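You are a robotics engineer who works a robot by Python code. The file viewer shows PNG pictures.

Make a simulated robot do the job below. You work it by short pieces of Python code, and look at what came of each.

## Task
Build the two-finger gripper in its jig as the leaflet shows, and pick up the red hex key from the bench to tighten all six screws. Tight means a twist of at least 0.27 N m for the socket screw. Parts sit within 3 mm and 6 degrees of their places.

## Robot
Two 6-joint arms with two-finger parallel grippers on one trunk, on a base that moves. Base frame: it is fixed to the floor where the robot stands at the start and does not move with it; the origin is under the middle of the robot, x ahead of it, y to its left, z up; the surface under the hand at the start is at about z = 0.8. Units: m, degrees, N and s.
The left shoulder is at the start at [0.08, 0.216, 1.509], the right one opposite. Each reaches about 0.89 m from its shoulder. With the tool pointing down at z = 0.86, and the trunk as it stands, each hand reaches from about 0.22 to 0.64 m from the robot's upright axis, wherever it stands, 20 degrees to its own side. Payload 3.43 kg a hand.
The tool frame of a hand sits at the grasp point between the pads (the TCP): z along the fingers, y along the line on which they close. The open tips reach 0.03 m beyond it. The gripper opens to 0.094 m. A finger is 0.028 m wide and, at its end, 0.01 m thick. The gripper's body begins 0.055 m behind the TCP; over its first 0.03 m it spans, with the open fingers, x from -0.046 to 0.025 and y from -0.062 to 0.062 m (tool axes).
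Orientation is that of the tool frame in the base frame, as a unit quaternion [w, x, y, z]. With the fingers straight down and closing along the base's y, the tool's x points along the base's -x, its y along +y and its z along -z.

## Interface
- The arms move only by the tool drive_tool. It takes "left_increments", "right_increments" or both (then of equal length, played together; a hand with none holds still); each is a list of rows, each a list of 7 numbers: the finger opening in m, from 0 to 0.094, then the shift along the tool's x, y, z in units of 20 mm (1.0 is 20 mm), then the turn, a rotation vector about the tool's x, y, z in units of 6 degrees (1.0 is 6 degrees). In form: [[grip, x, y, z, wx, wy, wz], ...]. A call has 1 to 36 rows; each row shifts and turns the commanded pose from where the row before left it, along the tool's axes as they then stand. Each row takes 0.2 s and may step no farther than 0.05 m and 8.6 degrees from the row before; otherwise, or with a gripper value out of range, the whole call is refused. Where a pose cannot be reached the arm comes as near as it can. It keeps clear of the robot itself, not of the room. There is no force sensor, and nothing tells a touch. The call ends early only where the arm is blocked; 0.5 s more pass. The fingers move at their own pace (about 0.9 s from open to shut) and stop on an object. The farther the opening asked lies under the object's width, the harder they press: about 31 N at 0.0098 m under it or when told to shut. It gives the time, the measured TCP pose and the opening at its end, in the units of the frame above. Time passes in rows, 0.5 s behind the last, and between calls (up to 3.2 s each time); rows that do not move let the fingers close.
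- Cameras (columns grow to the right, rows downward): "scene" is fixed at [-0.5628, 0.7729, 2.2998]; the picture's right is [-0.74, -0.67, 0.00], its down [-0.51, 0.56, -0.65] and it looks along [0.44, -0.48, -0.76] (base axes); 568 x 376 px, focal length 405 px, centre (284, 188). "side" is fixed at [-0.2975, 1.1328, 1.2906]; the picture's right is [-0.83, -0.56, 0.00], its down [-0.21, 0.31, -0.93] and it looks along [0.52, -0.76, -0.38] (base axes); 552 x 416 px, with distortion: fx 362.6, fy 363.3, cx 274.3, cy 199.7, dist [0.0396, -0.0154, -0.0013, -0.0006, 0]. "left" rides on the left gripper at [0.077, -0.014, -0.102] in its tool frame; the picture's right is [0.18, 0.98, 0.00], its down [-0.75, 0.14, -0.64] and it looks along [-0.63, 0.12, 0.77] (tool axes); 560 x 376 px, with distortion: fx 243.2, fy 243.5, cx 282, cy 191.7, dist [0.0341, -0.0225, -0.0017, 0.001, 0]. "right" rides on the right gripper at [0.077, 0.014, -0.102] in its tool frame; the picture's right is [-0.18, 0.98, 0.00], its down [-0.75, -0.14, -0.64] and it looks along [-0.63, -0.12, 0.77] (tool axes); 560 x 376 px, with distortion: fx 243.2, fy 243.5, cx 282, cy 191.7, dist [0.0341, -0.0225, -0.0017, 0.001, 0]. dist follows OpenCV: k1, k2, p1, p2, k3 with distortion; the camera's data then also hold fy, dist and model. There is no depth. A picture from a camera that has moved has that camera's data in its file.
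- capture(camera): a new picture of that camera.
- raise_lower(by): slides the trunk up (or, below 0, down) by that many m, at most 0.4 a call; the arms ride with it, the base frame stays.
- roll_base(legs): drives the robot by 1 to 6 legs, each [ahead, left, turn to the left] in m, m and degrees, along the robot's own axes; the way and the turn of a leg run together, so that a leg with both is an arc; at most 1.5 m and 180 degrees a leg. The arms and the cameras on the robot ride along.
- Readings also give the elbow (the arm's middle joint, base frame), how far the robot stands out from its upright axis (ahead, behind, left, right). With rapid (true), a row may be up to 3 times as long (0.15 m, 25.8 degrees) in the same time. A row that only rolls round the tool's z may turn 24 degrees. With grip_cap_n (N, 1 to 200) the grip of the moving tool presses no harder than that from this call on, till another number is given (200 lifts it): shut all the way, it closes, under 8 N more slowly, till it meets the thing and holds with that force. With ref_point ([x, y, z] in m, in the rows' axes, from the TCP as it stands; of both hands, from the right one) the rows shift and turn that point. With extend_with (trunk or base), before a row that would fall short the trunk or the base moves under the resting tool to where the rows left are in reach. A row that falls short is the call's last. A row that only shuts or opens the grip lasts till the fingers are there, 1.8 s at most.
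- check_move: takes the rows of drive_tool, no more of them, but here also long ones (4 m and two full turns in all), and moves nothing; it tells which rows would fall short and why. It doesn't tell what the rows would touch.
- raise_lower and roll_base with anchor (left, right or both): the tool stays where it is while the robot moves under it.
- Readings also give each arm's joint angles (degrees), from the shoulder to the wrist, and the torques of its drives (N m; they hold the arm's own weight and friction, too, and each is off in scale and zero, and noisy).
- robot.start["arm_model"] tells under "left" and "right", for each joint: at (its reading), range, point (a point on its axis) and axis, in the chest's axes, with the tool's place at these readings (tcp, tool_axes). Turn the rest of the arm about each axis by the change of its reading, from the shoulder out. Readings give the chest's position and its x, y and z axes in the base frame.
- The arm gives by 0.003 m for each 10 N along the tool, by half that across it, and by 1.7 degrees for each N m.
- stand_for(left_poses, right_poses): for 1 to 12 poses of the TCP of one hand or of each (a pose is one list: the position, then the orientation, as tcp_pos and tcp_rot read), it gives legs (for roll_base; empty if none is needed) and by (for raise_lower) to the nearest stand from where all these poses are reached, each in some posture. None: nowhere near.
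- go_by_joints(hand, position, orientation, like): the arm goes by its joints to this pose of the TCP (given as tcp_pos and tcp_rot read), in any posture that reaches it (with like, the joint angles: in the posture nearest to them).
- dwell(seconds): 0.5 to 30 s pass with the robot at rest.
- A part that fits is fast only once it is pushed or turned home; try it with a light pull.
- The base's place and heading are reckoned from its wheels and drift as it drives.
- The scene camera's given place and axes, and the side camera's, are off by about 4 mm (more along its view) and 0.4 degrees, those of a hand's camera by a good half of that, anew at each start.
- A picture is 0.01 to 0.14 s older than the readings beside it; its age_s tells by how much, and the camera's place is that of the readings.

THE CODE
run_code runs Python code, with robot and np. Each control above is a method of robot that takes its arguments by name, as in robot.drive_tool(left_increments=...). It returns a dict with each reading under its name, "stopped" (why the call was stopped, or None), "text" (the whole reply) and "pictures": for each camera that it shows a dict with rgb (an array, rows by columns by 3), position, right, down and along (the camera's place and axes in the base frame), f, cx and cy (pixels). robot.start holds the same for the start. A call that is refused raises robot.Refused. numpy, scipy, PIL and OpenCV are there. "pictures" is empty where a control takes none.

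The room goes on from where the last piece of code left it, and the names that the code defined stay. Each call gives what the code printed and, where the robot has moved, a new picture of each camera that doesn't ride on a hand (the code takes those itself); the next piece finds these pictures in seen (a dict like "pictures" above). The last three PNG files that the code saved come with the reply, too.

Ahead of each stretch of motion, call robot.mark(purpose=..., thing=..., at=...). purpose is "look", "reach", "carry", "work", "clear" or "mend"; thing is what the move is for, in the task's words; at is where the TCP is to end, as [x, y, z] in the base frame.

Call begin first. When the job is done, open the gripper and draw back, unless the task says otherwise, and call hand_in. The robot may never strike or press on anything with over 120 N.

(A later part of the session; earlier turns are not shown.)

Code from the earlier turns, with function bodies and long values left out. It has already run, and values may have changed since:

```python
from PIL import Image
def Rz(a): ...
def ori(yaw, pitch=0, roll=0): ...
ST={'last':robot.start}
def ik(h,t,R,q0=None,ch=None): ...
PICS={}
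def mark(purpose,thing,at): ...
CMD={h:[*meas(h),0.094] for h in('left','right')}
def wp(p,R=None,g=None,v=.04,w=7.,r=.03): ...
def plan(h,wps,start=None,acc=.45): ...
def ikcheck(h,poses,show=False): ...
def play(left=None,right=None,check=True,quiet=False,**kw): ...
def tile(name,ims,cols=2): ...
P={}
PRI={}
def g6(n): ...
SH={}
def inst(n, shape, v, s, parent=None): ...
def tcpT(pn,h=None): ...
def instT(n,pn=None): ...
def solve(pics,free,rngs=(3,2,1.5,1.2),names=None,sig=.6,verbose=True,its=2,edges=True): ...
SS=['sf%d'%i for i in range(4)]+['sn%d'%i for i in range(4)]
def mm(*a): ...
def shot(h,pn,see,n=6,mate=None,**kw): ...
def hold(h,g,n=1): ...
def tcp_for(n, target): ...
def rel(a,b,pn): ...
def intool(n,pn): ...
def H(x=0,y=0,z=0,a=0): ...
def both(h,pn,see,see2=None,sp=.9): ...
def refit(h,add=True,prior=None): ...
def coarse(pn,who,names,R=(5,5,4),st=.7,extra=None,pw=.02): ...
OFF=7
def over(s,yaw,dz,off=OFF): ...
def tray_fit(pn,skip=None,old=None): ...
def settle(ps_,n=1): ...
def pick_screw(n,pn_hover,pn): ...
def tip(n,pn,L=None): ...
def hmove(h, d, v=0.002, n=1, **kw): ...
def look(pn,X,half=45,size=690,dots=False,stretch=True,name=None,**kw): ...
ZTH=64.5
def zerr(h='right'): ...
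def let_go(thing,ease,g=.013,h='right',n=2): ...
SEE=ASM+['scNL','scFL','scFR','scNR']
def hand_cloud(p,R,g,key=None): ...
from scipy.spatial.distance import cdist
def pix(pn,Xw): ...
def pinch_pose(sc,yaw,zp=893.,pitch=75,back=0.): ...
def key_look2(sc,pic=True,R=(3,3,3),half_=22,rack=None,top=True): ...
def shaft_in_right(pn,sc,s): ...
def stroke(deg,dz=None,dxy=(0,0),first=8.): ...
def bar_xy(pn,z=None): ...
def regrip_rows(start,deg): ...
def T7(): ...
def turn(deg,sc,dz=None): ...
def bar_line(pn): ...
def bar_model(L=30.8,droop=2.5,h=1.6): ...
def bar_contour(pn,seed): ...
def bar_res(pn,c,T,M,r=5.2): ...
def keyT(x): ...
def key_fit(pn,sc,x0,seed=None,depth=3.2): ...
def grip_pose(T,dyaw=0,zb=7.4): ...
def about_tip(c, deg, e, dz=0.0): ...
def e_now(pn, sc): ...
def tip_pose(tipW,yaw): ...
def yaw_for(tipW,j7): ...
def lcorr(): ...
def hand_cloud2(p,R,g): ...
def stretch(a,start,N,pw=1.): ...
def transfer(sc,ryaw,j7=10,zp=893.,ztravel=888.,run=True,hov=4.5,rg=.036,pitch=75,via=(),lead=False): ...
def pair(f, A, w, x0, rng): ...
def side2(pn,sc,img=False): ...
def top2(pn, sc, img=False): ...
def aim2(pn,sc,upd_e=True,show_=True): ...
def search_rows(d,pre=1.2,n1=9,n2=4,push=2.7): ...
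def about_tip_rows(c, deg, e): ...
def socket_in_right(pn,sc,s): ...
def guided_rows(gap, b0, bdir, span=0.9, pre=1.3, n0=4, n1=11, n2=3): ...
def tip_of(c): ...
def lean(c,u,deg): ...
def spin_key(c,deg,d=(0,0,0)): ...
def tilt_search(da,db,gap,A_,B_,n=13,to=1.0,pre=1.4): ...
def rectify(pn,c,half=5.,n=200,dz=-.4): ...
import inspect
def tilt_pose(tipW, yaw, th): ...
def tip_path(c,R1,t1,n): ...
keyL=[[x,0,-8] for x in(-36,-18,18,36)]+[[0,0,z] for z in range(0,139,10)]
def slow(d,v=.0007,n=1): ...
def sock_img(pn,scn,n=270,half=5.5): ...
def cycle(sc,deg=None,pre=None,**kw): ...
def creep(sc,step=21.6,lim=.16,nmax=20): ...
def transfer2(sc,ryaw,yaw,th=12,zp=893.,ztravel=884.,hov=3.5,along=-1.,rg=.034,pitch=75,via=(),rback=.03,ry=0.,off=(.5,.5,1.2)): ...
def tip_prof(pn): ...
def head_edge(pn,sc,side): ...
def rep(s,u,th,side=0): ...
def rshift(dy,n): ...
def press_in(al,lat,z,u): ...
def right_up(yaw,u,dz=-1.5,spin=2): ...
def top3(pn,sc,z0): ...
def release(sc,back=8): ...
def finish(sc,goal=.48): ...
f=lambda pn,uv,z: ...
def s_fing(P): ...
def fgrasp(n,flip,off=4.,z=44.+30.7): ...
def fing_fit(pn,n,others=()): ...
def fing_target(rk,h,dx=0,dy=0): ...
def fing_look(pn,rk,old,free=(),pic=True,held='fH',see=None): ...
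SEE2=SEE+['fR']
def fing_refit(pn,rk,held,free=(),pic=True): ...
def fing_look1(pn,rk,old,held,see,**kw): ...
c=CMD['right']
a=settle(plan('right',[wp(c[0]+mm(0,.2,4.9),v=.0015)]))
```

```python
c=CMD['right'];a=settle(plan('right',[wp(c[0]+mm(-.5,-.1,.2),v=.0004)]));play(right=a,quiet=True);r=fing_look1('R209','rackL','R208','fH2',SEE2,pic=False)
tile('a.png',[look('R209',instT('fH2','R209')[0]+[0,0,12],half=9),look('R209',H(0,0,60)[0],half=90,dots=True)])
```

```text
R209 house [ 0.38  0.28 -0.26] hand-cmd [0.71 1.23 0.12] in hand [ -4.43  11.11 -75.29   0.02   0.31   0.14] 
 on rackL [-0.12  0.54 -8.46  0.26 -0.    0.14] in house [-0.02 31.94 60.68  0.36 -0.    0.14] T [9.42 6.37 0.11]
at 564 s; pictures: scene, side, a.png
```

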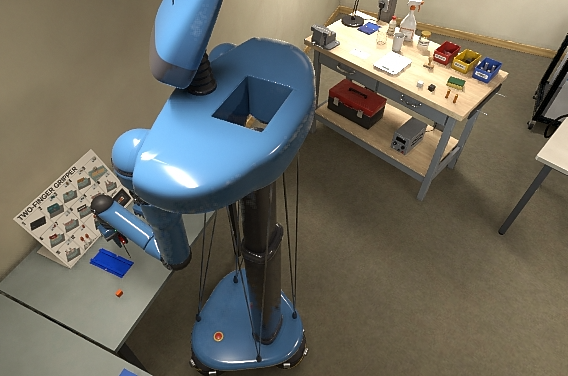

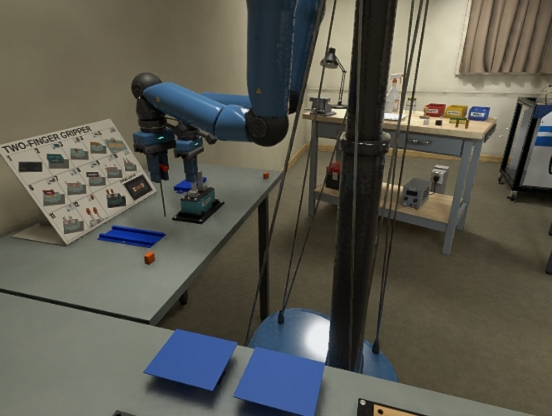

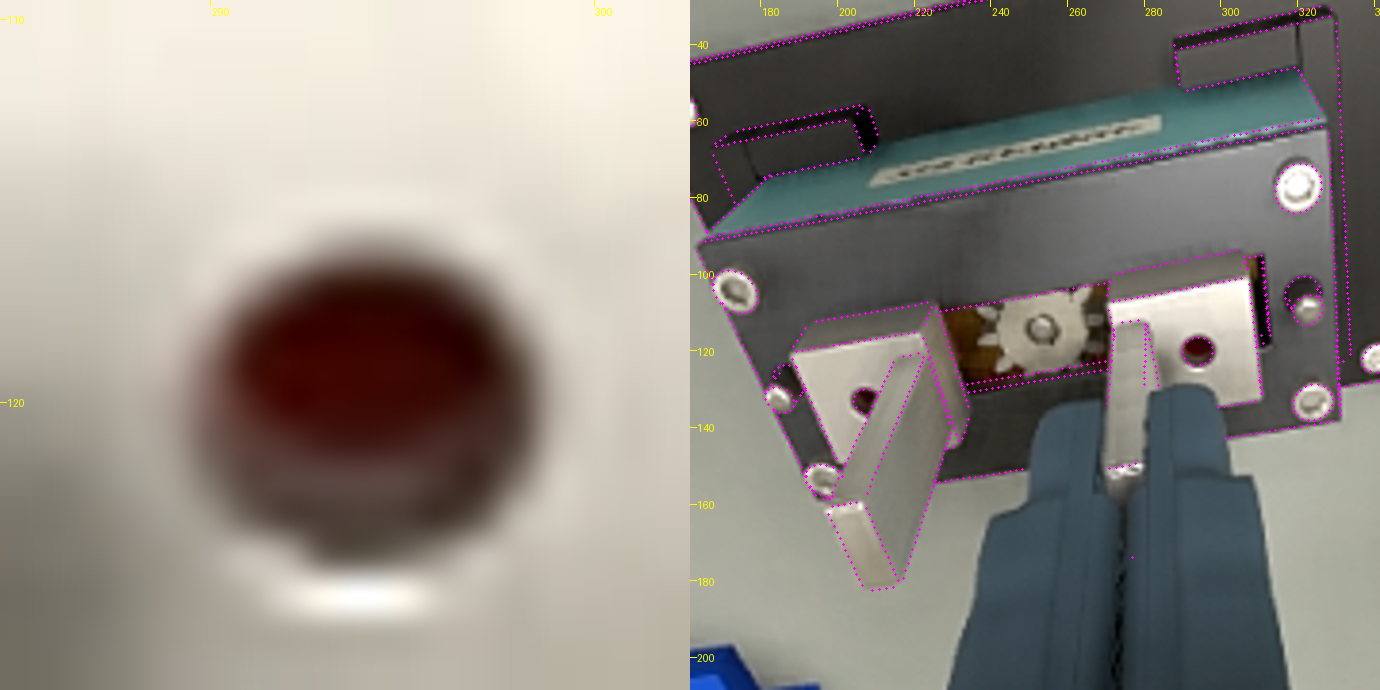

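```python
inst('fL','fing',rel('fH2','house','R209'),[.8,.8,.4,1.5,.6,.6],parent='house');P['rackL.y']=31.8;SEE3=SEE+['fR','fL']
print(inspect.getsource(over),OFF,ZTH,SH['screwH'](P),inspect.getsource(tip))
ZB=60.55+P['Fg.h'];ZS=ZB+8.65;print(ZB,ZS)
inst('scL','screw',[0,31.85,ZS,0,0,0],[.5,.5,1,0,0,0],'house');inst('scR','screw',[-.3,-32.2,ZS,0,0,0],[.5,.5,1,0,0,0],'house');print(g6('scNR'))
for scn in('scL','scR'):
    for ry in(30,40,50):
        for pt in(80,88):
            pp,Rp=pinch_pose(scn,ry,949,pt);r_=ik('right',pp,Rp,[0,-15,0,75,90,-60,-118]);wr=pp*1e3-Rp[:,2]*250
            print(scn,ry,pt,np.round(r_[0]),round(float(r_[1]),2),wr.round(0))
    for yaw in(15,35):
        for th,hz in((12,4),(0,-3)):
            q,u=tilt_pose(instT(scn)[0]+[0,0,hz],yaw,th);r_=ik('left',q[0],q[1],[-30,10,0,100,0,-105,50]);print(' left',yaw,th,np.round(r_[0]),round(float(r_[1]),2),(q[0]*1e3).round(0))
```

```text
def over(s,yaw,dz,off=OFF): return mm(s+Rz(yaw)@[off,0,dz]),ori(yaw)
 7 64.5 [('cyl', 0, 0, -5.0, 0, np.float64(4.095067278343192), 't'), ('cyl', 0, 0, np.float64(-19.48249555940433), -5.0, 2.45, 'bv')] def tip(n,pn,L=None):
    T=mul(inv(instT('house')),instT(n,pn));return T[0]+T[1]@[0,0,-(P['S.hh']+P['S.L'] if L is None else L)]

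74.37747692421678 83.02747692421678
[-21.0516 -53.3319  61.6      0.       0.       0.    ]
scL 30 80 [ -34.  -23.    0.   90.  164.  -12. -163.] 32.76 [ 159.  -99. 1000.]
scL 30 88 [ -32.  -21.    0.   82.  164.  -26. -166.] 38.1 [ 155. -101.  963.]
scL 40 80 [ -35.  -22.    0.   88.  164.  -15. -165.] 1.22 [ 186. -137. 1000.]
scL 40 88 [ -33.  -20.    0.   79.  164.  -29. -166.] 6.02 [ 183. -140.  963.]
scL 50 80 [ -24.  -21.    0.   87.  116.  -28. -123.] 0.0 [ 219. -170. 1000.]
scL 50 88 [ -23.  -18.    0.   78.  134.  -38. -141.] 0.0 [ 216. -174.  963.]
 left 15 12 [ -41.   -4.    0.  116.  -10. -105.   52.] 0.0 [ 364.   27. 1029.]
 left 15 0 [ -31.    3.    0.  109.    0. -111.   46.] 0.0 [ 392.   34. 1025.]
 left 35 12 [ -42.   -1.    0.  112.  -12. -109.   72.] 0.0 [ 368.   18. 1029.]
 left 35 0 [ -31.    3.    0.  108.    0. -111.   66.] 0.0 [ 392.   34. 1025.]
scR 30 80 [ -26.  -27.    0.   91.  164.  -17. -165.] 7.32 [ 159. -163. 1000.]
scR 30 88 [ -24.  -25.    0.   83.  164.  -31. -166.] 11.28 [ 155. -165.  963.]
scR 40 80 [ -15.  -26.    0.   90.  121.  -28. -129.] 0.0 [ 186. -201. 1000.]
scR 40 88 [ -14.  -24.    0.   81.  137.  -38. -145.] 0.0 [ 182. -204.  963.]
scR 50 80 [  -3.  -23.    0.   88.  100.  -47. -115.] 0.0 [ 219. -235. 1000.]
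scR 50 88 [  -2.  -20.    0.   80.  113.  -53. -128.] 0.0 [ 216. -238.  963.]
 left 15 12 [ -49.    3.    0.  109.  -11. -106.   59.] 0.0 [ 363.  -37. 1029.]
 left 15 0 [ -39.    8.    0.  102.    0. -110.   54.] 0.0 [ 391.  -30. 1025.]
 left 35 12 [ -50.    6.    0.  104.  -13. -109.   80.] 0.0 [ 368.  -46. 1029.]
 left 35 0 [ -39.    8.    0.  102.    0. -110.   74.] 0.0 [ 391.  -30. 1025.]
at 564 s; pictures: none, as the robot has not moved
```

```python
OFF=9.5
c=CMD['right'];mark('clear','grey finger',c[0]+mm(0,0,35));play(right=hold('right',.02),quiet=True)
p,R=over(instT('sn2')[0],12.5,37.7,off=OFF);mark('reach','screw',p)
a=plan('right',[wp(c[0]+mm(0,0,36),v=.016,r=.008),wp(mm(450,-50,978),v=.04,r=.06),wp(p+mm(-4,8,45),R,v=.04,r=.025),wp(p,v=.015)]);print([(x[0]*1e3).round(0).tolist() for x in a[:7]])
play(right=settle(a),quiet=True);refit('right');print(SS,tray_fit('R210'));print(intool('sn2','R210').round(2))
shot('left','L210',SEE3,sp=1.3)
for k in 'xyzabc':P['L210.'+k]=P['L207.'+k]
solve(['L210'],['L210','house','fR','fL'],rngs=(2,1.5,1.2),verbose=False);print(g6('fR').round(2),g6('fL').round(2))
S1_,_=rectify('R210',instT('sn2')[0],half=5.5,n=345);S2_,_=rectify('R210',instT('sn3')[0],half=5.5,n=345)
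nm=lambda S:(np.clip((S-np.percentile(S.mean(2)[100:245,100:245],1))/(np.percentile(S,99)-np.percentile(S.mean(2)[100:245,100:245],1)),0,1)*255).astype(np.uint8)
Image.fromarray(np.hstack([nm(S1_),nm(S2_)])).save('b.png')
tile('a.png',[look('R210',instT('sn2')[0],half=70,dots=True),look('L210',H(0,0,80)[0],half=70,dots=True)])
```

```text
[[395.0, 23.0, 952.0], [395.0, 23.0, 968.0], [400.0, 16.0, 979.0], [419.0, -10.0, 979.0], [442.0, -42.0, 975.0], [461.0, -76.0, 966.0], [477.0, -110.0, 953.0]]
['sn2', 'sn3'] (array([0. , 1.4, 0. ]), 0.72)
[ -9.24  -1.2  -38.32 -12.12  -0.08  -0.09]
[ -0.68 -32.42  60.12 179.79   0.     0.25] [-0.67 31.9  60.63  0.55 -0.11  0.02]
at 568 s; pictures: scene, side, b.png, a.png
```

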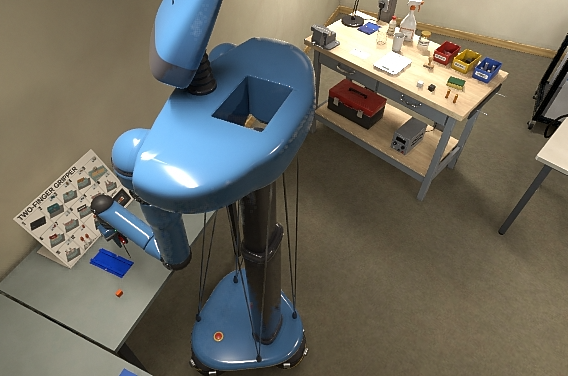

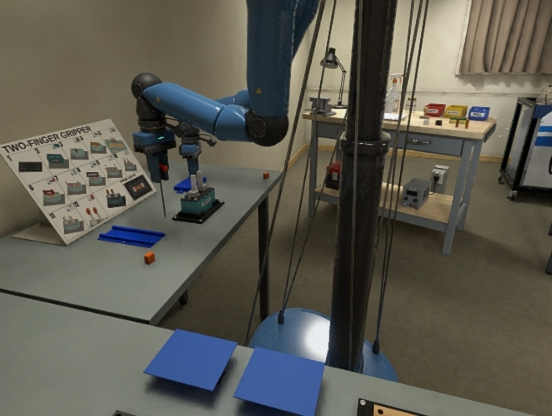

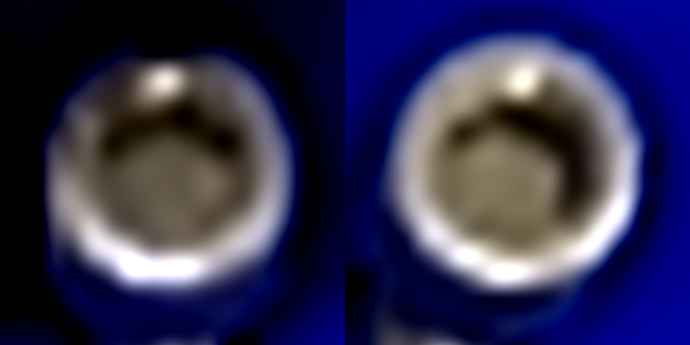

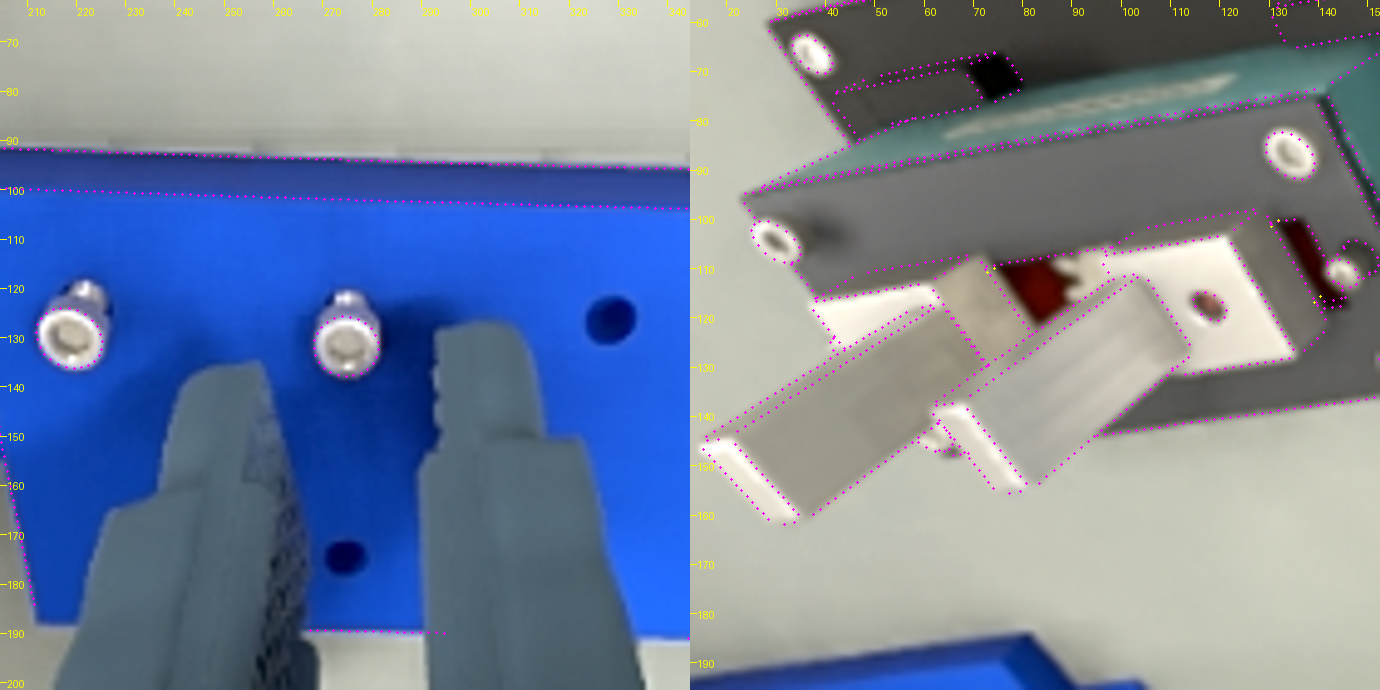

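```python
pick_screw('sn2','R210','R211')
def screw_path(fn,yaw,dz=4.,out=2.5):
    T=instT(fn);hole=T[0]+T[1]@[0,out,P['Fg.h']];top=hole+[0,0,dz+P['S.hh']+P['S.L']]
    return tcp_for('screwH',(top,Rz(yaw)))
p,R=screw_path('fL',90);c=CMD['right'][0];print((p*1e3).round(1))
a=plan('right',[wp(c+mm(0,0,16),r=0,v=.01),wp(c+mm(-8,25,70),ori(25),r=.03),wp([.445,p[1]-.015,p[2]+.012],ori(84),w=8,r=.025),wp([p[0]+.02,p[1]+.003,p[2]+.008],R,v=.02,r=.012),wp(p,v=.008)]);a=settle(a)
def post_cloud():
    return np.vstack([np.array([[x,y,z] for x in(-8,0,8) for y in(-14.3,-8.3) for z in range(14,65,5)],float)@instT(n)[1].T+instT(n)[0] for n in('fL','fR')])
def finger_cloud(p,R,g):
    X=[[x,s*(max(g*500,4)+y),z] for x in(-14,-7,0,7,14) for s in(-1,1) for y in(0,5,10,16) for z in range(30,-56,-5) if y<=10 or z<8]
    return np.array(X,float)@R.T+p*1e3
print(len(a),[round(float(cdist(finger_cloud(*x),post_cloud()).min()),1) for x in a[-10:]],[int(cdist(hand_cloud(*x),hand_cloud(*CMD['left'],keyL)).min()) for x in a[-6:]],ikcheck('right',a))
tile('a.png',[look('R211',instT('sn2')[0],half=40)])
```

```text
in hand [ -9.29  -0.04 -25.82 -12.63  -0.09  -0.1 ] grip 0.0073
[391.1  46.6 930.9]
18 [62.5, 41.9, 34.3, 22.2, 8.2, 7.6, 7.9, 7.1, 6.2, 6.2] [26, 19, 22, 19, 19, 19] 7.840232922087276e-12
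at 570 s; pictures: scene, side, a.png
```

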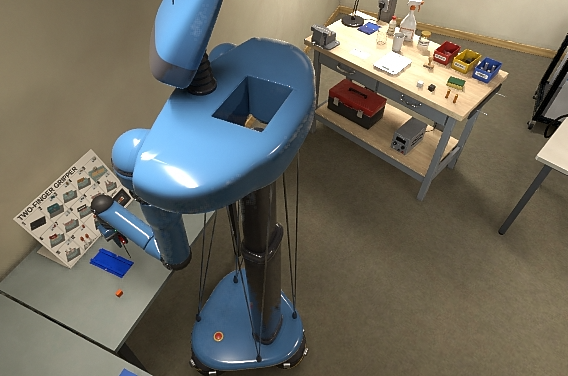

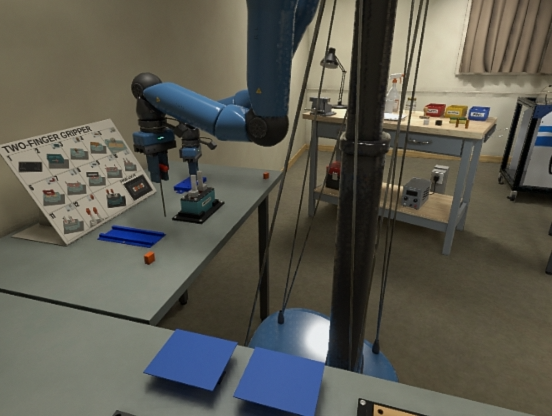

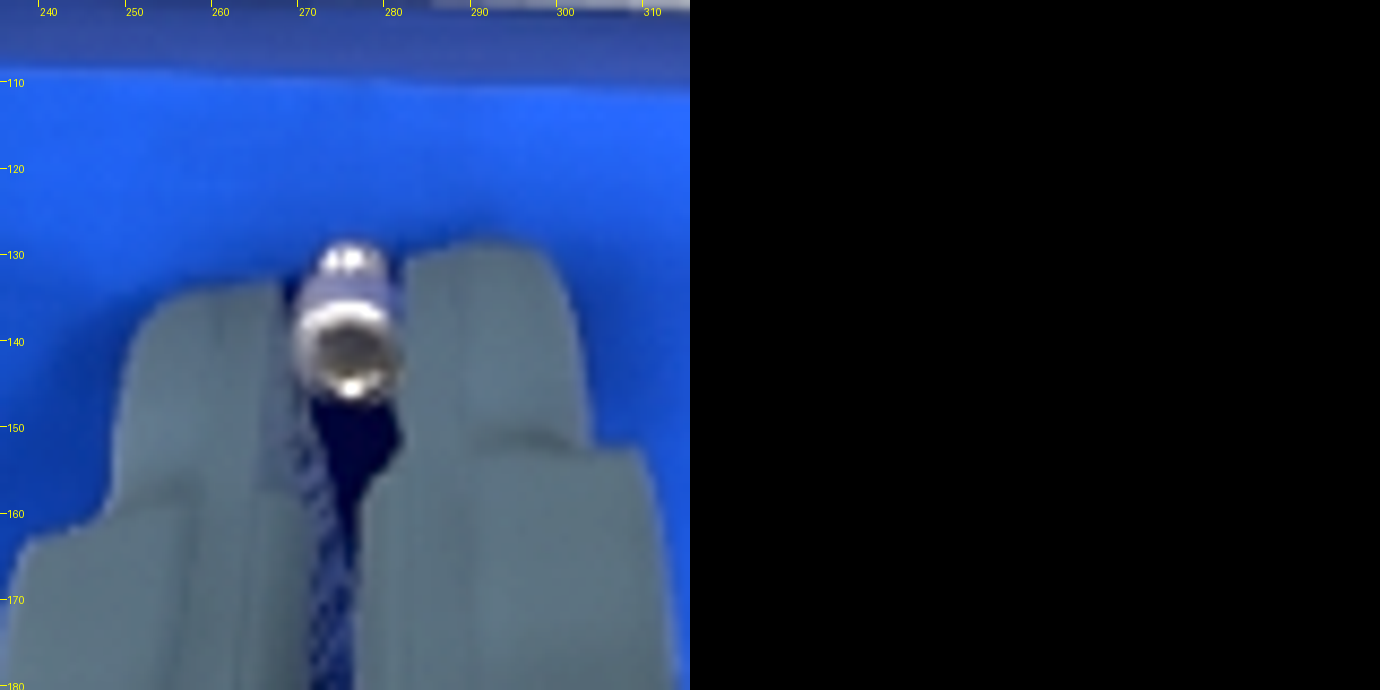

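```python
mark('carry','screw',p+mm(0,0,-15));play(right=a,quiet=True);refit('right')
def screw_look(pn,fn,old=None,free=True,pic=True):
    both('right',pn,SEE3+['screwH'],sp=1.3)
    if old:
        for k in 'xyz':P[pn+'.'+k]=.7*P[old+'.'+k]
    for k in 'xyzabc':P[pn+'o.'+k]=P['L210.'+k]
    fix=['house','jig','cover'];coarse(pn,pn,fix+['fL','fR'],R=(3,3,3),st=.5);solve([pn],[pn,'house'],rngs=(2,1.5),names=fix,verbose=False)
    solve([pn],[pn,'house']+(['fL','fR'] if free else []),rngs=(2,1.5,1.2),names=SEE3,verbose=False)
    t=tip('screwH',pn);print(pn,'house',g6('house')[[0,1,3]].round(2),'hand-cmd',(tcpT(pn)[0]-PICS[pn]['cmd'][0]*1e3).round(2),'fL',g6('fL').round(2),'fR',g6('fR').round(2),'\n tip',t.round(2),'head',rel('screwH','house',pn)[:3].round(2),'tip-hole',(t-g6(fn)[:3]-[0,0,P['Fg.h']]).round(2))
    if pic:X=instT(fn)[0]+[0,0,18];tile('a.png',[look(pn,X,half=50,dots=True),look(pn+'o',X,half=35,dots=True)])
    return t
for n in('fL','fR'):PRI[n+'.z']=(60.55,.15);PRI[n+'.b']=(0,.2);PRI[n+'.c']=(0,.2)
t=screw_look('R212','fL')
```

```text
R212 house [ 0.46  0.39 -0.52] hand-cmd [ 0.45  0.55 -0.23] fL [-0.62 31.63 60.57 -0.68 -0.1  -0.23] fR [ -1.37 -31.82  60.53 179.45  -0.15  -0.35] 
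 tip [-0.05 34.61 78.16] head [-0.11 34.68 97.64] tip-hole [0.57 2.98 3.76]
at 574 s; pictures: scene, side, a.png
```

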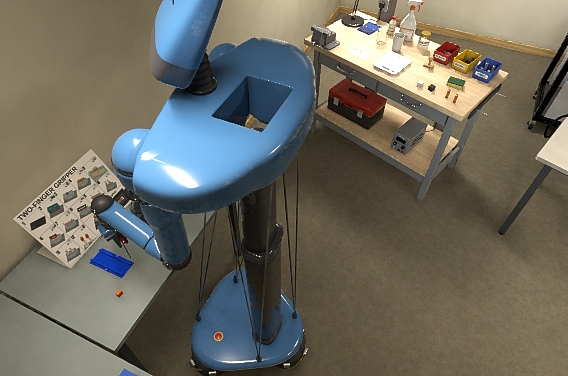

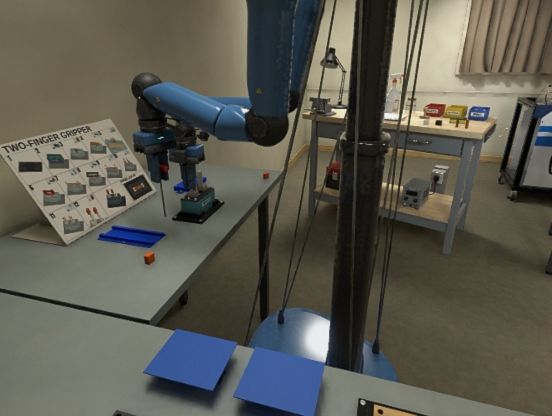

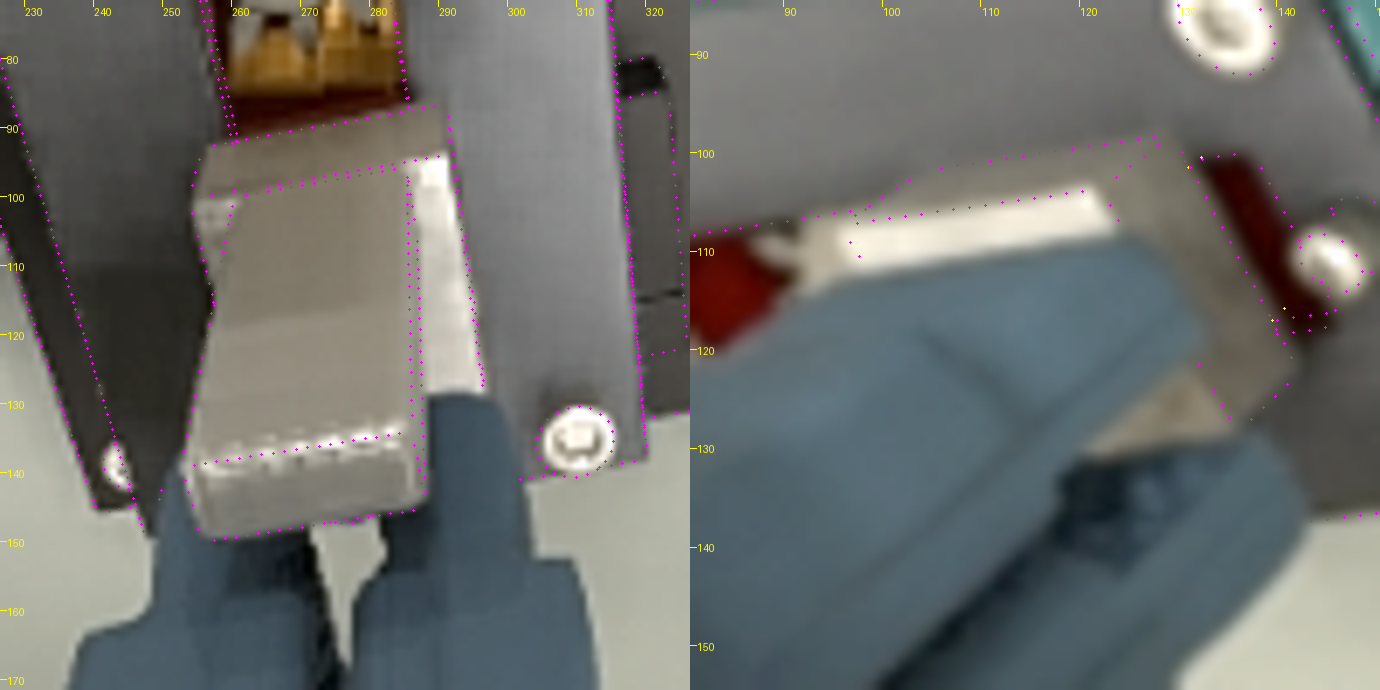

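```python
hmove('right',[-.5,-2.8,-2.6],v=.001,quiet=True);t=screw_look('R213','fL','R212')
```

```text
R213 house [ 0.4   0.32 -0.66] hand-cmd [ 0.14  0.04 -0.59] fL [-0.77 31.43 60.57  0.16 -0.04 -0.2 ] fR [ -1.27 -31.94  60.53 179.4   -0.15   0.08] 
 tip [-0.92 31.45 75.18] head [-0.96 31.48 94.66] tip-hole [-0.15  0.02  0.78]
at 575 s; pictures: scene, side, a.png
```

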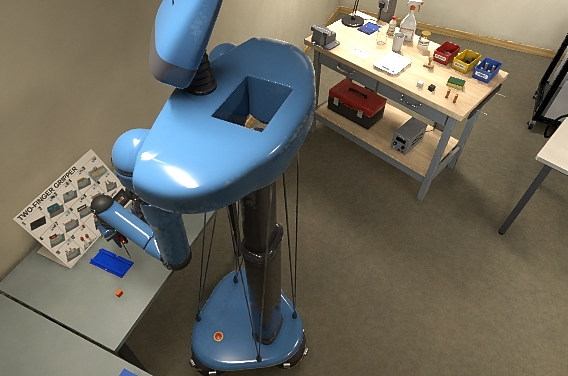

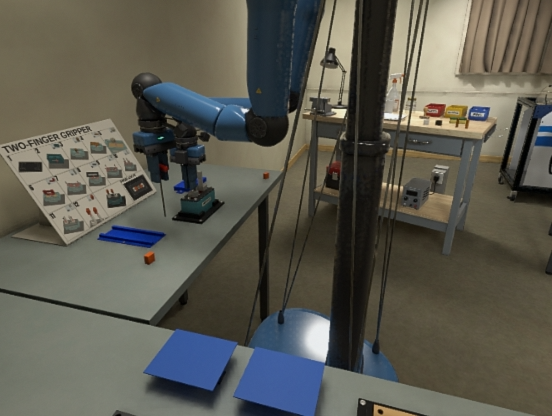

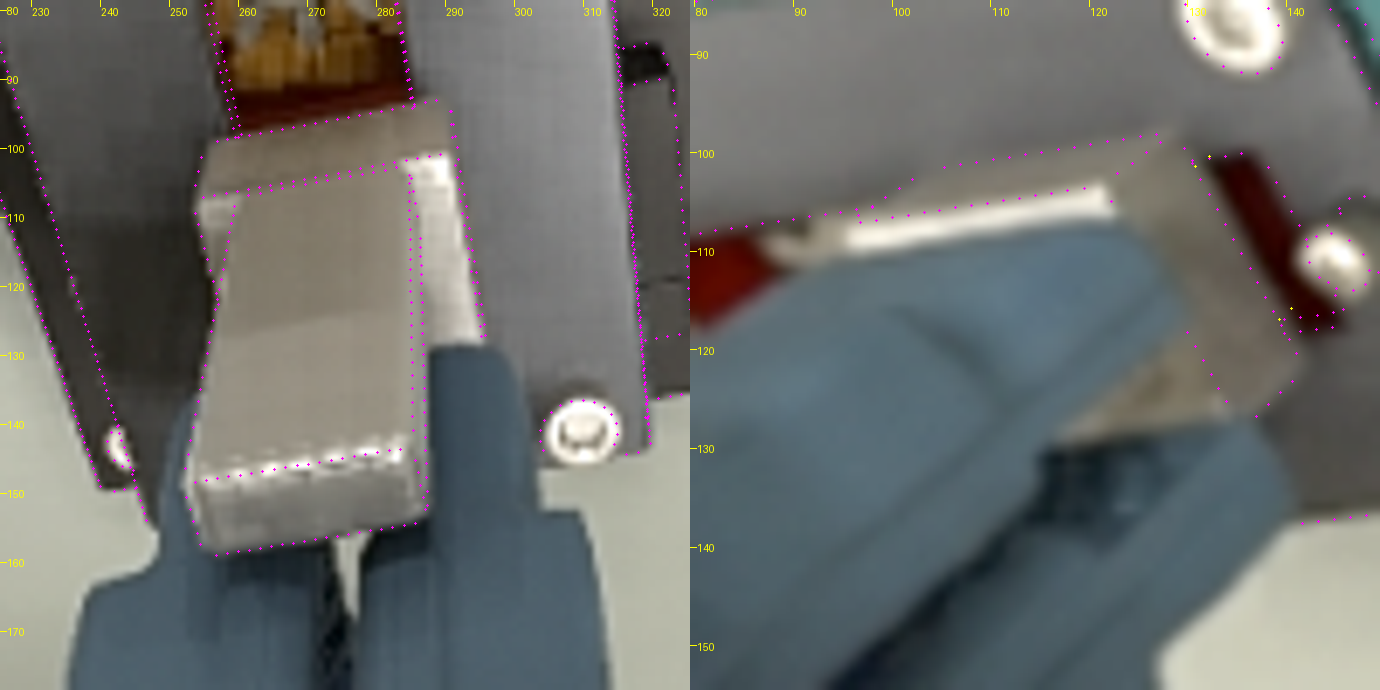

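```python
def feed(d,v=.001):
    hmove('right',d,v=v,quiet=True);e=zerr()-Z0;print('deflection %.2f'%e,np.array(ST['last']['right_joint torques'])[[1,3]]);return e
Z0=zerr();c=CMD['right'][0];Rh=instT('house')[1]
play(right=settle(plan('right',[wp(c+Rh@mm(.1,0,-2),v=.0008,r=0),wp(c+Rh@mm(.6,.1,-4.2),v=.001)])),quiet=True);e=zerr()-Z0;print('deflection',round(e,2))
if e<1.2:e=feed([0,0,-3.6])
t=screw_look('R214','fL','R213')
```

```text
deflection 0.3
deflection 0.00 [9.86 6.86]
R214 house [ 0.44  0.4  -0.49] hand-cmd [-0.21  0.2  -0.29] fL [-0.98 31.23 60.55  0.58 -0.05 -0.16] fR [ -1.45 -32.06  60.54 179.66  -0.21   0.24] 
 tip [-0.58 31.64 67.68] head [-0.63 31.67 87.16] tip-hole [ 0.4   0.41 -6.7 ]
at 577 s; pictures: scene, side, a.png
```

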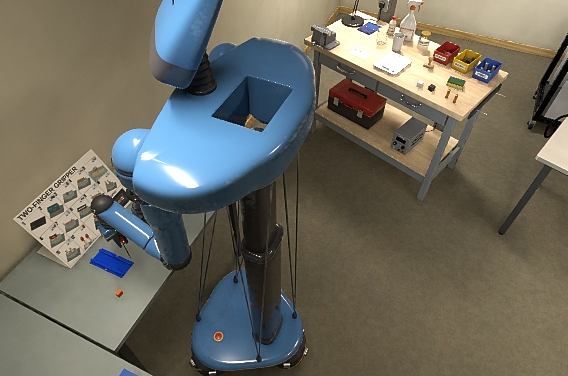

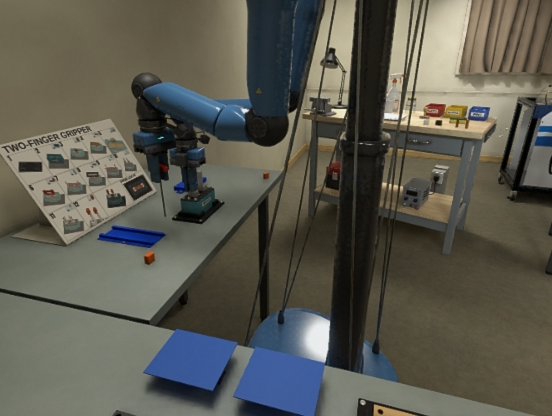

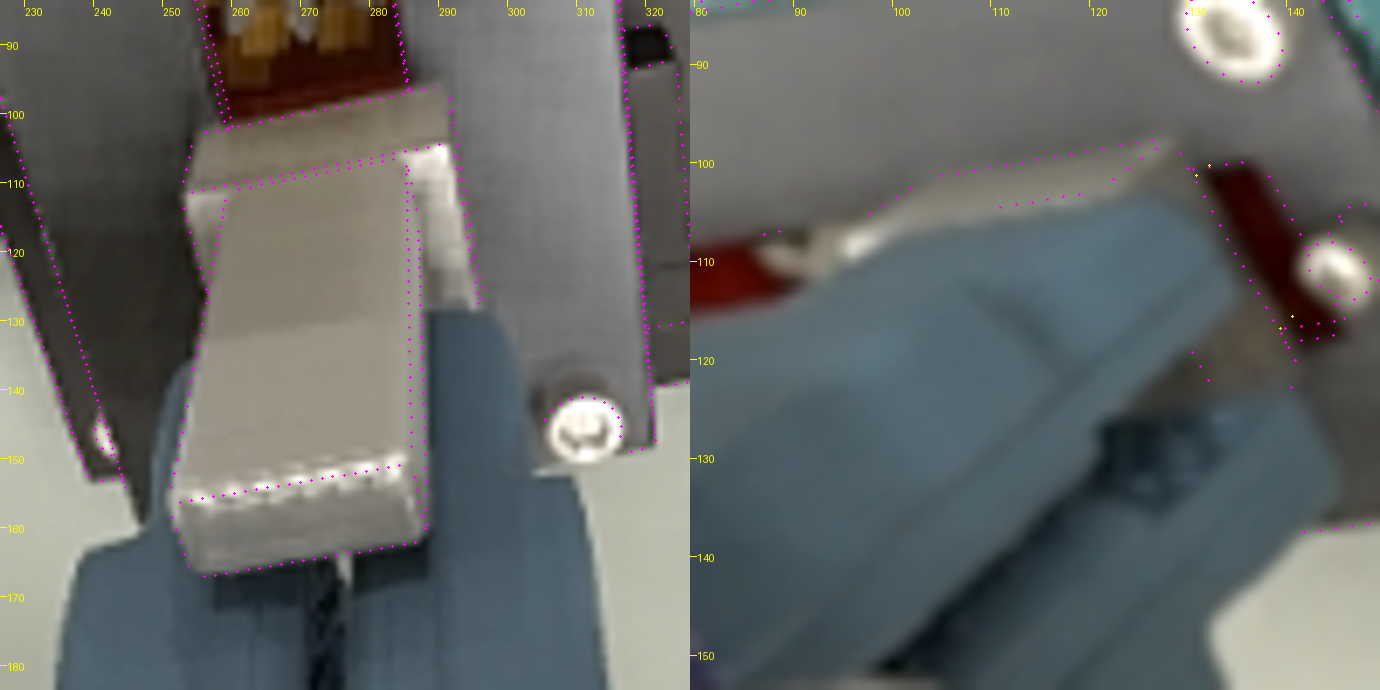

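```python
e=feed([.2,0,-5.6],v=.0015);t=screw_look('R215','fL','R214')
```

```text
deflection 0.80 [9.45 5.59]
R215 house [ 0.31  0.26 -0.63] hand-cmd [-0.14  0.48  0.67] fL [-0.63 31.14 60.58  0.57  0.09 -0.32] fR [ -1.38 -31.85  60.55 179.76  -0.19   0.26] 
 tip [-0.18 32.07 63.03] head [-0.27 32.09 82.52] tip-hole [  0.45   0.93 -11.37]
at 579 s; pictures: scene, side, a.png
```

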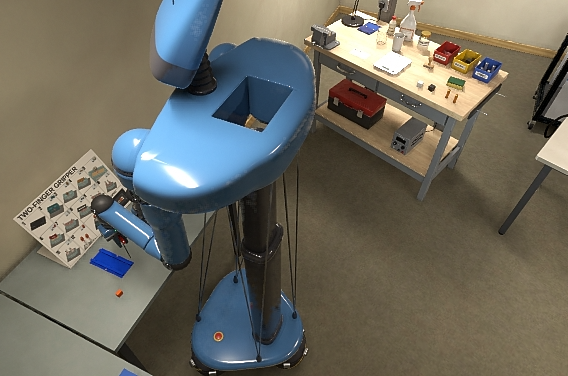

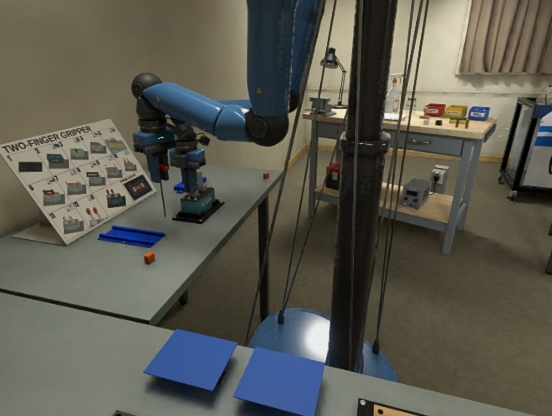

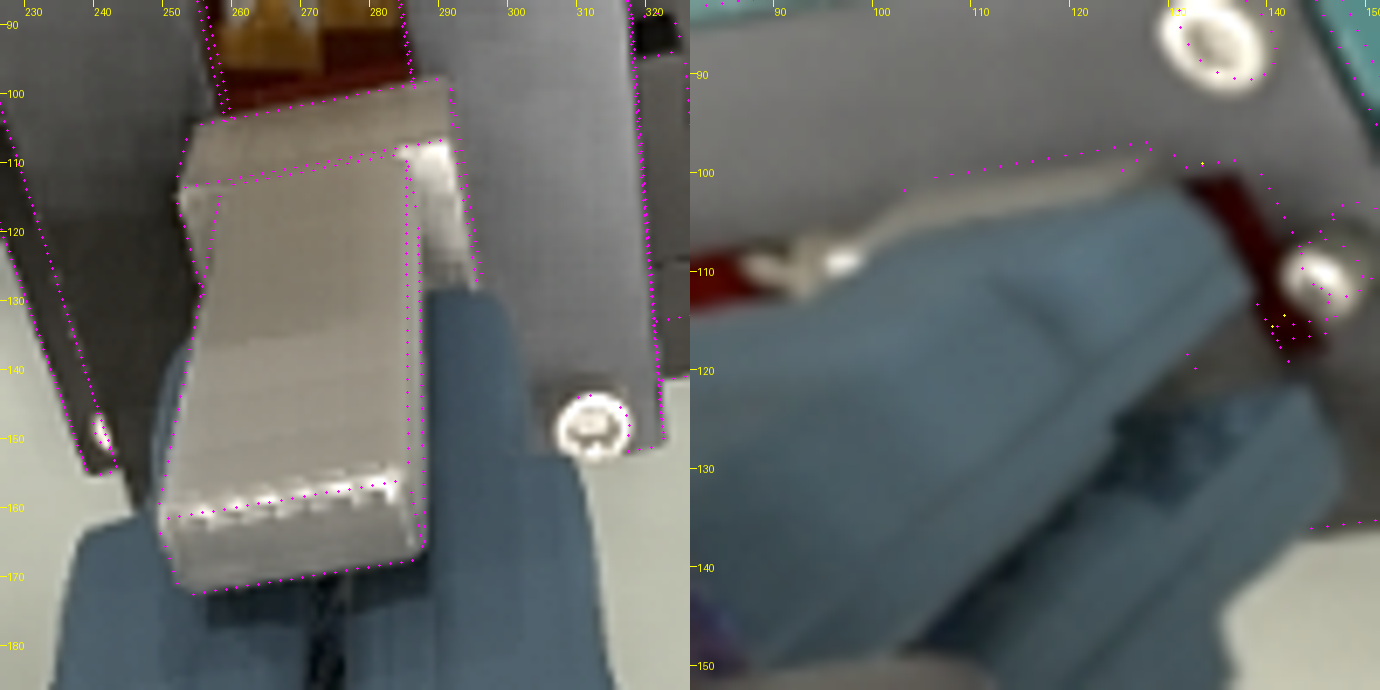

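```python
for k,v in zip('xyz',[-.3,31.6,82.9]):P['scL.'+k]=v
let_go('screw',.8,g=.016);c=CMD['right'][0]
p,R=over(instT('sn3')[0],-2.5,37.7,off=OFF);mark('reach','screw',p)
a=plan('right',[wp(c+mm(0,2.5,12),v=.008,r=.004),wp(c+mm(22,5,19),v=.02,r=.01),wp(c+mm(62,-8,22),ori(78),g=.02,v=.03,w=8,r=.025),wp(p+mm(-6,14,45),R,v=.04,w=8,r=.025),wp(p,v=.015)])
print(len(a),[round(float(cdist(finger_cloud(*x),post_cloud()).min()),1) for x in a[:10]])
play(right=settle(a),quiet=True);refit('right');print(SS,tray_fit('R216'));print(intool('sn3','R216').round(2))
shot('left','L216',SEE3+['scL'],sp=1.3)
for k in 'xyzabc':P['L216.'+k]=P['L210.'+k]
solve(['L216'],['L216','house','fR','fL','scL'],rngs=(2,1.5,1.2),verbose=False);print(g6('fR').round(2),g6('fL').round(2),g6('scL').round(2))
tile('a.png',[look('R216',instT('sn3')[0],half=70,dots=True),look('L216',H(0,10,80)[0],half=50)])
```

```text
19 [5.0, 7.0, 8.2, 7.2, 23.4, 37.2, 40.5, 54.4, 74.8, 98.0]
['sn3'] (array([-0.7,  0.7,  0.7]), 0.73)
[ -9.69  -1.23 -37.76   2.67   0.04   0.23]
[ -0.84 -31.48  60.51 180.08   0.07  -0.02] [-0.54 31.34 60.57  0.69 -0.03  0.02] [-0.31 32.26 81.34  0.    0.    0.  ]
at 584 s; pictures: scene, side, a.png
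```

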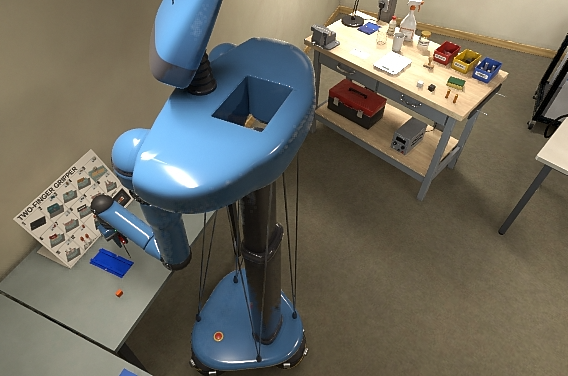

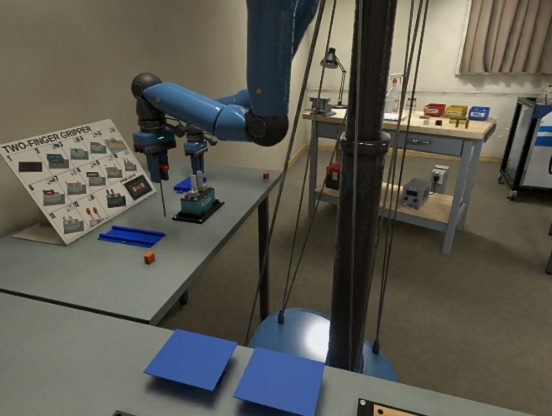

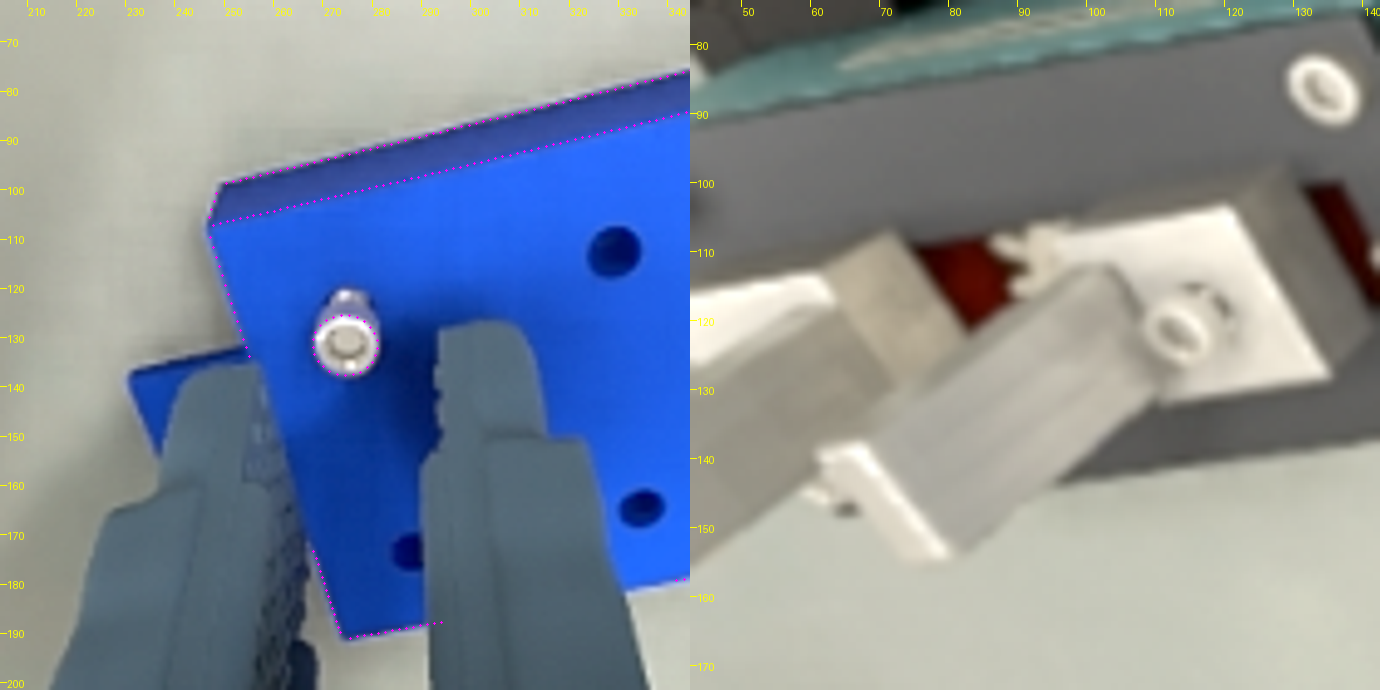

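```python
for k,v in zip('xyz',[-.45,31.4,82.6]):P['scL.'+k]=v
SEE3=SEE+['fR','fL'];pick_screw('sn3','R216','R217')
p,R=screw_path('fR',-90);c=CMD['right'][0];print((p*1e3).round(1))
a=plan('right',[wp(c+mm(0,0,16),r=0,v=.01),wp(c+mm(-14,22,72),ori(-22),r=.03,w=8),wp([p[0]+.012,p[1]-.035,p[2]+.012],ori(-84),w=8,r=.02),wp(p+mm(0,-4,7),R,v=.015,r=.005),wp(p,v=.006)]);a=settle(a)
D=[round(float(cdist(finger_cloud(*x),post_cloud()).min()),1) for x in a[-10:]];D2=[int(cdist(hand_cloud(*x),hand_cloud(*CMD['left'],keyL)).min()) for x in a[-6:]];print(len(a),D,D2,ikcheck('right',a))
assert min(D)>5.5 and min(D2)>15
mark('carry','screw',p+mm(0,0,-15));play(right=a,quiet=True);refit('right');t=screw_look('R218','fR')
```

```text
in hand [ -8.55   0.61 -25.98   2.65  -0.04   0.21] grip 0.0071
[390.7 -39.5 931. ]
19 [122.9, 100.2, 76.7, 54.8, 39.2, 26.2, 13.6, 7.9, 5.5, 5.5] [87, 76, 64, 59, 56, 56] 1.9847150982390715e-11
Traceback (most recent call last):
  File "code292", line 6, in <module>
    assert min(D)>5.5 and min(D2)>15
           ^^^^^^^^^^^^^^^^^^^^^^^^^
AssertionError
at 585 s; pictures: scene, side
```

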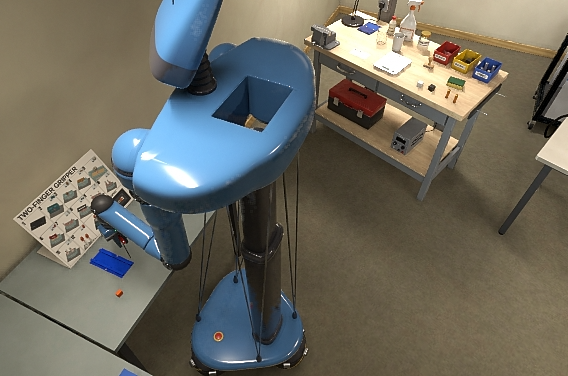

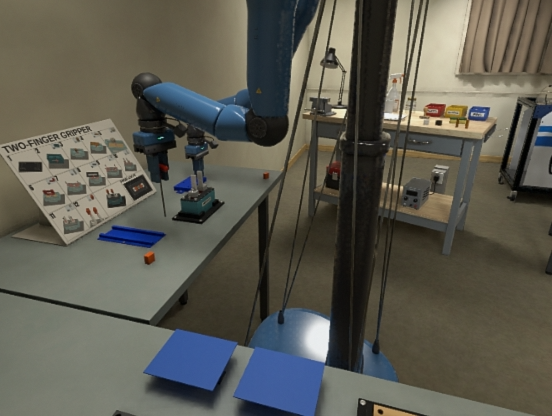

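```python
keep_=g6('screwH').copy()
for q in('R211','R217'):
    inst('scT','screwH',[-9,0,-25.9,0,0,0],[1,.5,.05,0,.1,.1],'right');old_=PICS[q]['see'];PICS[q]['see']=['scT'];solve([q],['scT'],rngs=(2,1.5,1.2),verbose=False);print(q,g6('scT').round(2));PICS[q]['see']=old_
mark('carry','screw',p+mm(0,0,-15));play(right=a,quiet=True);refit('right');t=screw_look('R218','fR')
```

```text
R211 [ -9.   -0.1 -25.9   0.   -0.    0. ]
R217 [ -8.45  -0.2  -25.9    0.     0.     0.  ]
R218 house [ 0.4   0.15 -0.44] hand-cmd [0.4  0.87 0.3 ] fL [-0.52 31.59 60.57  0.59  0.03  0.21] fR [ -1.08 -31.46  60.54 180.32   0.01  -0.02] 
 tip [ -0.3  -32.83  78.73] head [ -0.31 -32.85  98.22] tip-hole [ 0.78 -1.37  4.36]
at 590 s; pictures: scene, side, a.png
```

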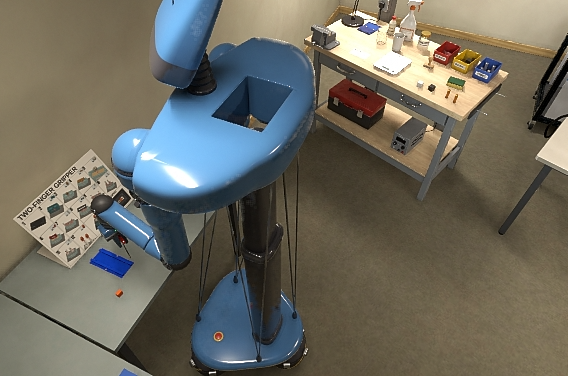

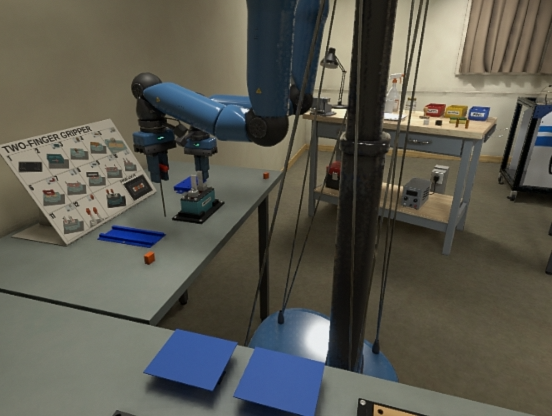

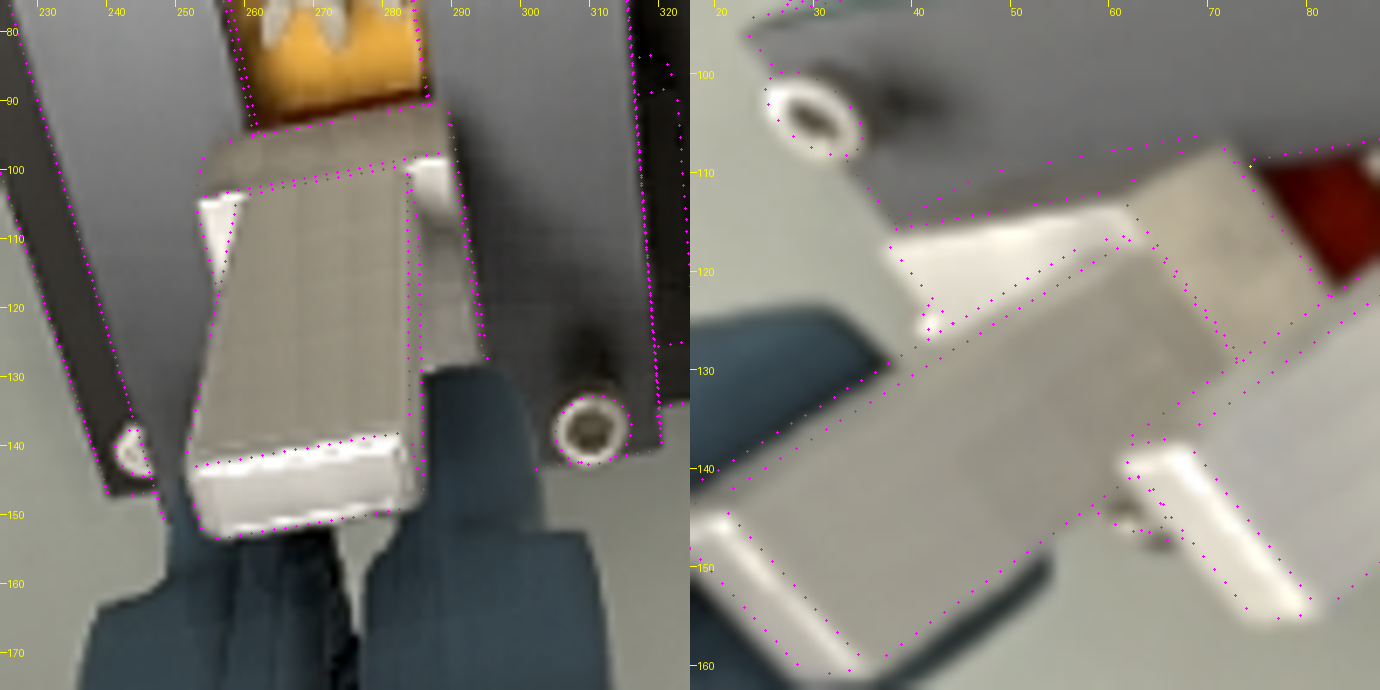

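```python
hmove('right',[-.6,1.3,-3.2],v=.001,quiet=True);t=screw_look('R219','fR','R218',pic=False)
def sock2(pn,scn,n=345,half=6):
    S,A=rectify(pn,instT(scn)[0],half=half,n=n,dz=-.2);g=S.mean(2);lo,hi=np.percentile(g,[1,99]);return (np.clip((S-lo)/(hi-lo),0,1)*255).astype(np.uint8)
print(pix('R219',instT('scL')[0]),pix('R218',instT('scL')[0]))
Image.fromarray(np.hstack([sock2('R218','scL'),sock2('R219','scL')])).save('b.png')
tile('a.png',[look('R219',instT('fR')[0]+[0,0,18],half=50,dots=True),look('R219',instT('scL')[0],half=30)])
```

```text
R219 house [ 0.45  0.18 -0.5 ] hand-cmd [0.06 0.07 0.42] fL [-0.64 31.72 60.56  0.75  0.06  0.3 ] fR [ -0.92 -31.4   60.55 180.63   0.01  -0.06] 
 tip [ -1.29 -32.4   75.66] head [ -1.29 -32.4   95.14] tip-hole [-0.37 -1.    1.29]
[[252.7453   4.6074]] [[250.9607   3.4197]]
at 591 s; pictures: scene, side, b.png, a.png
```

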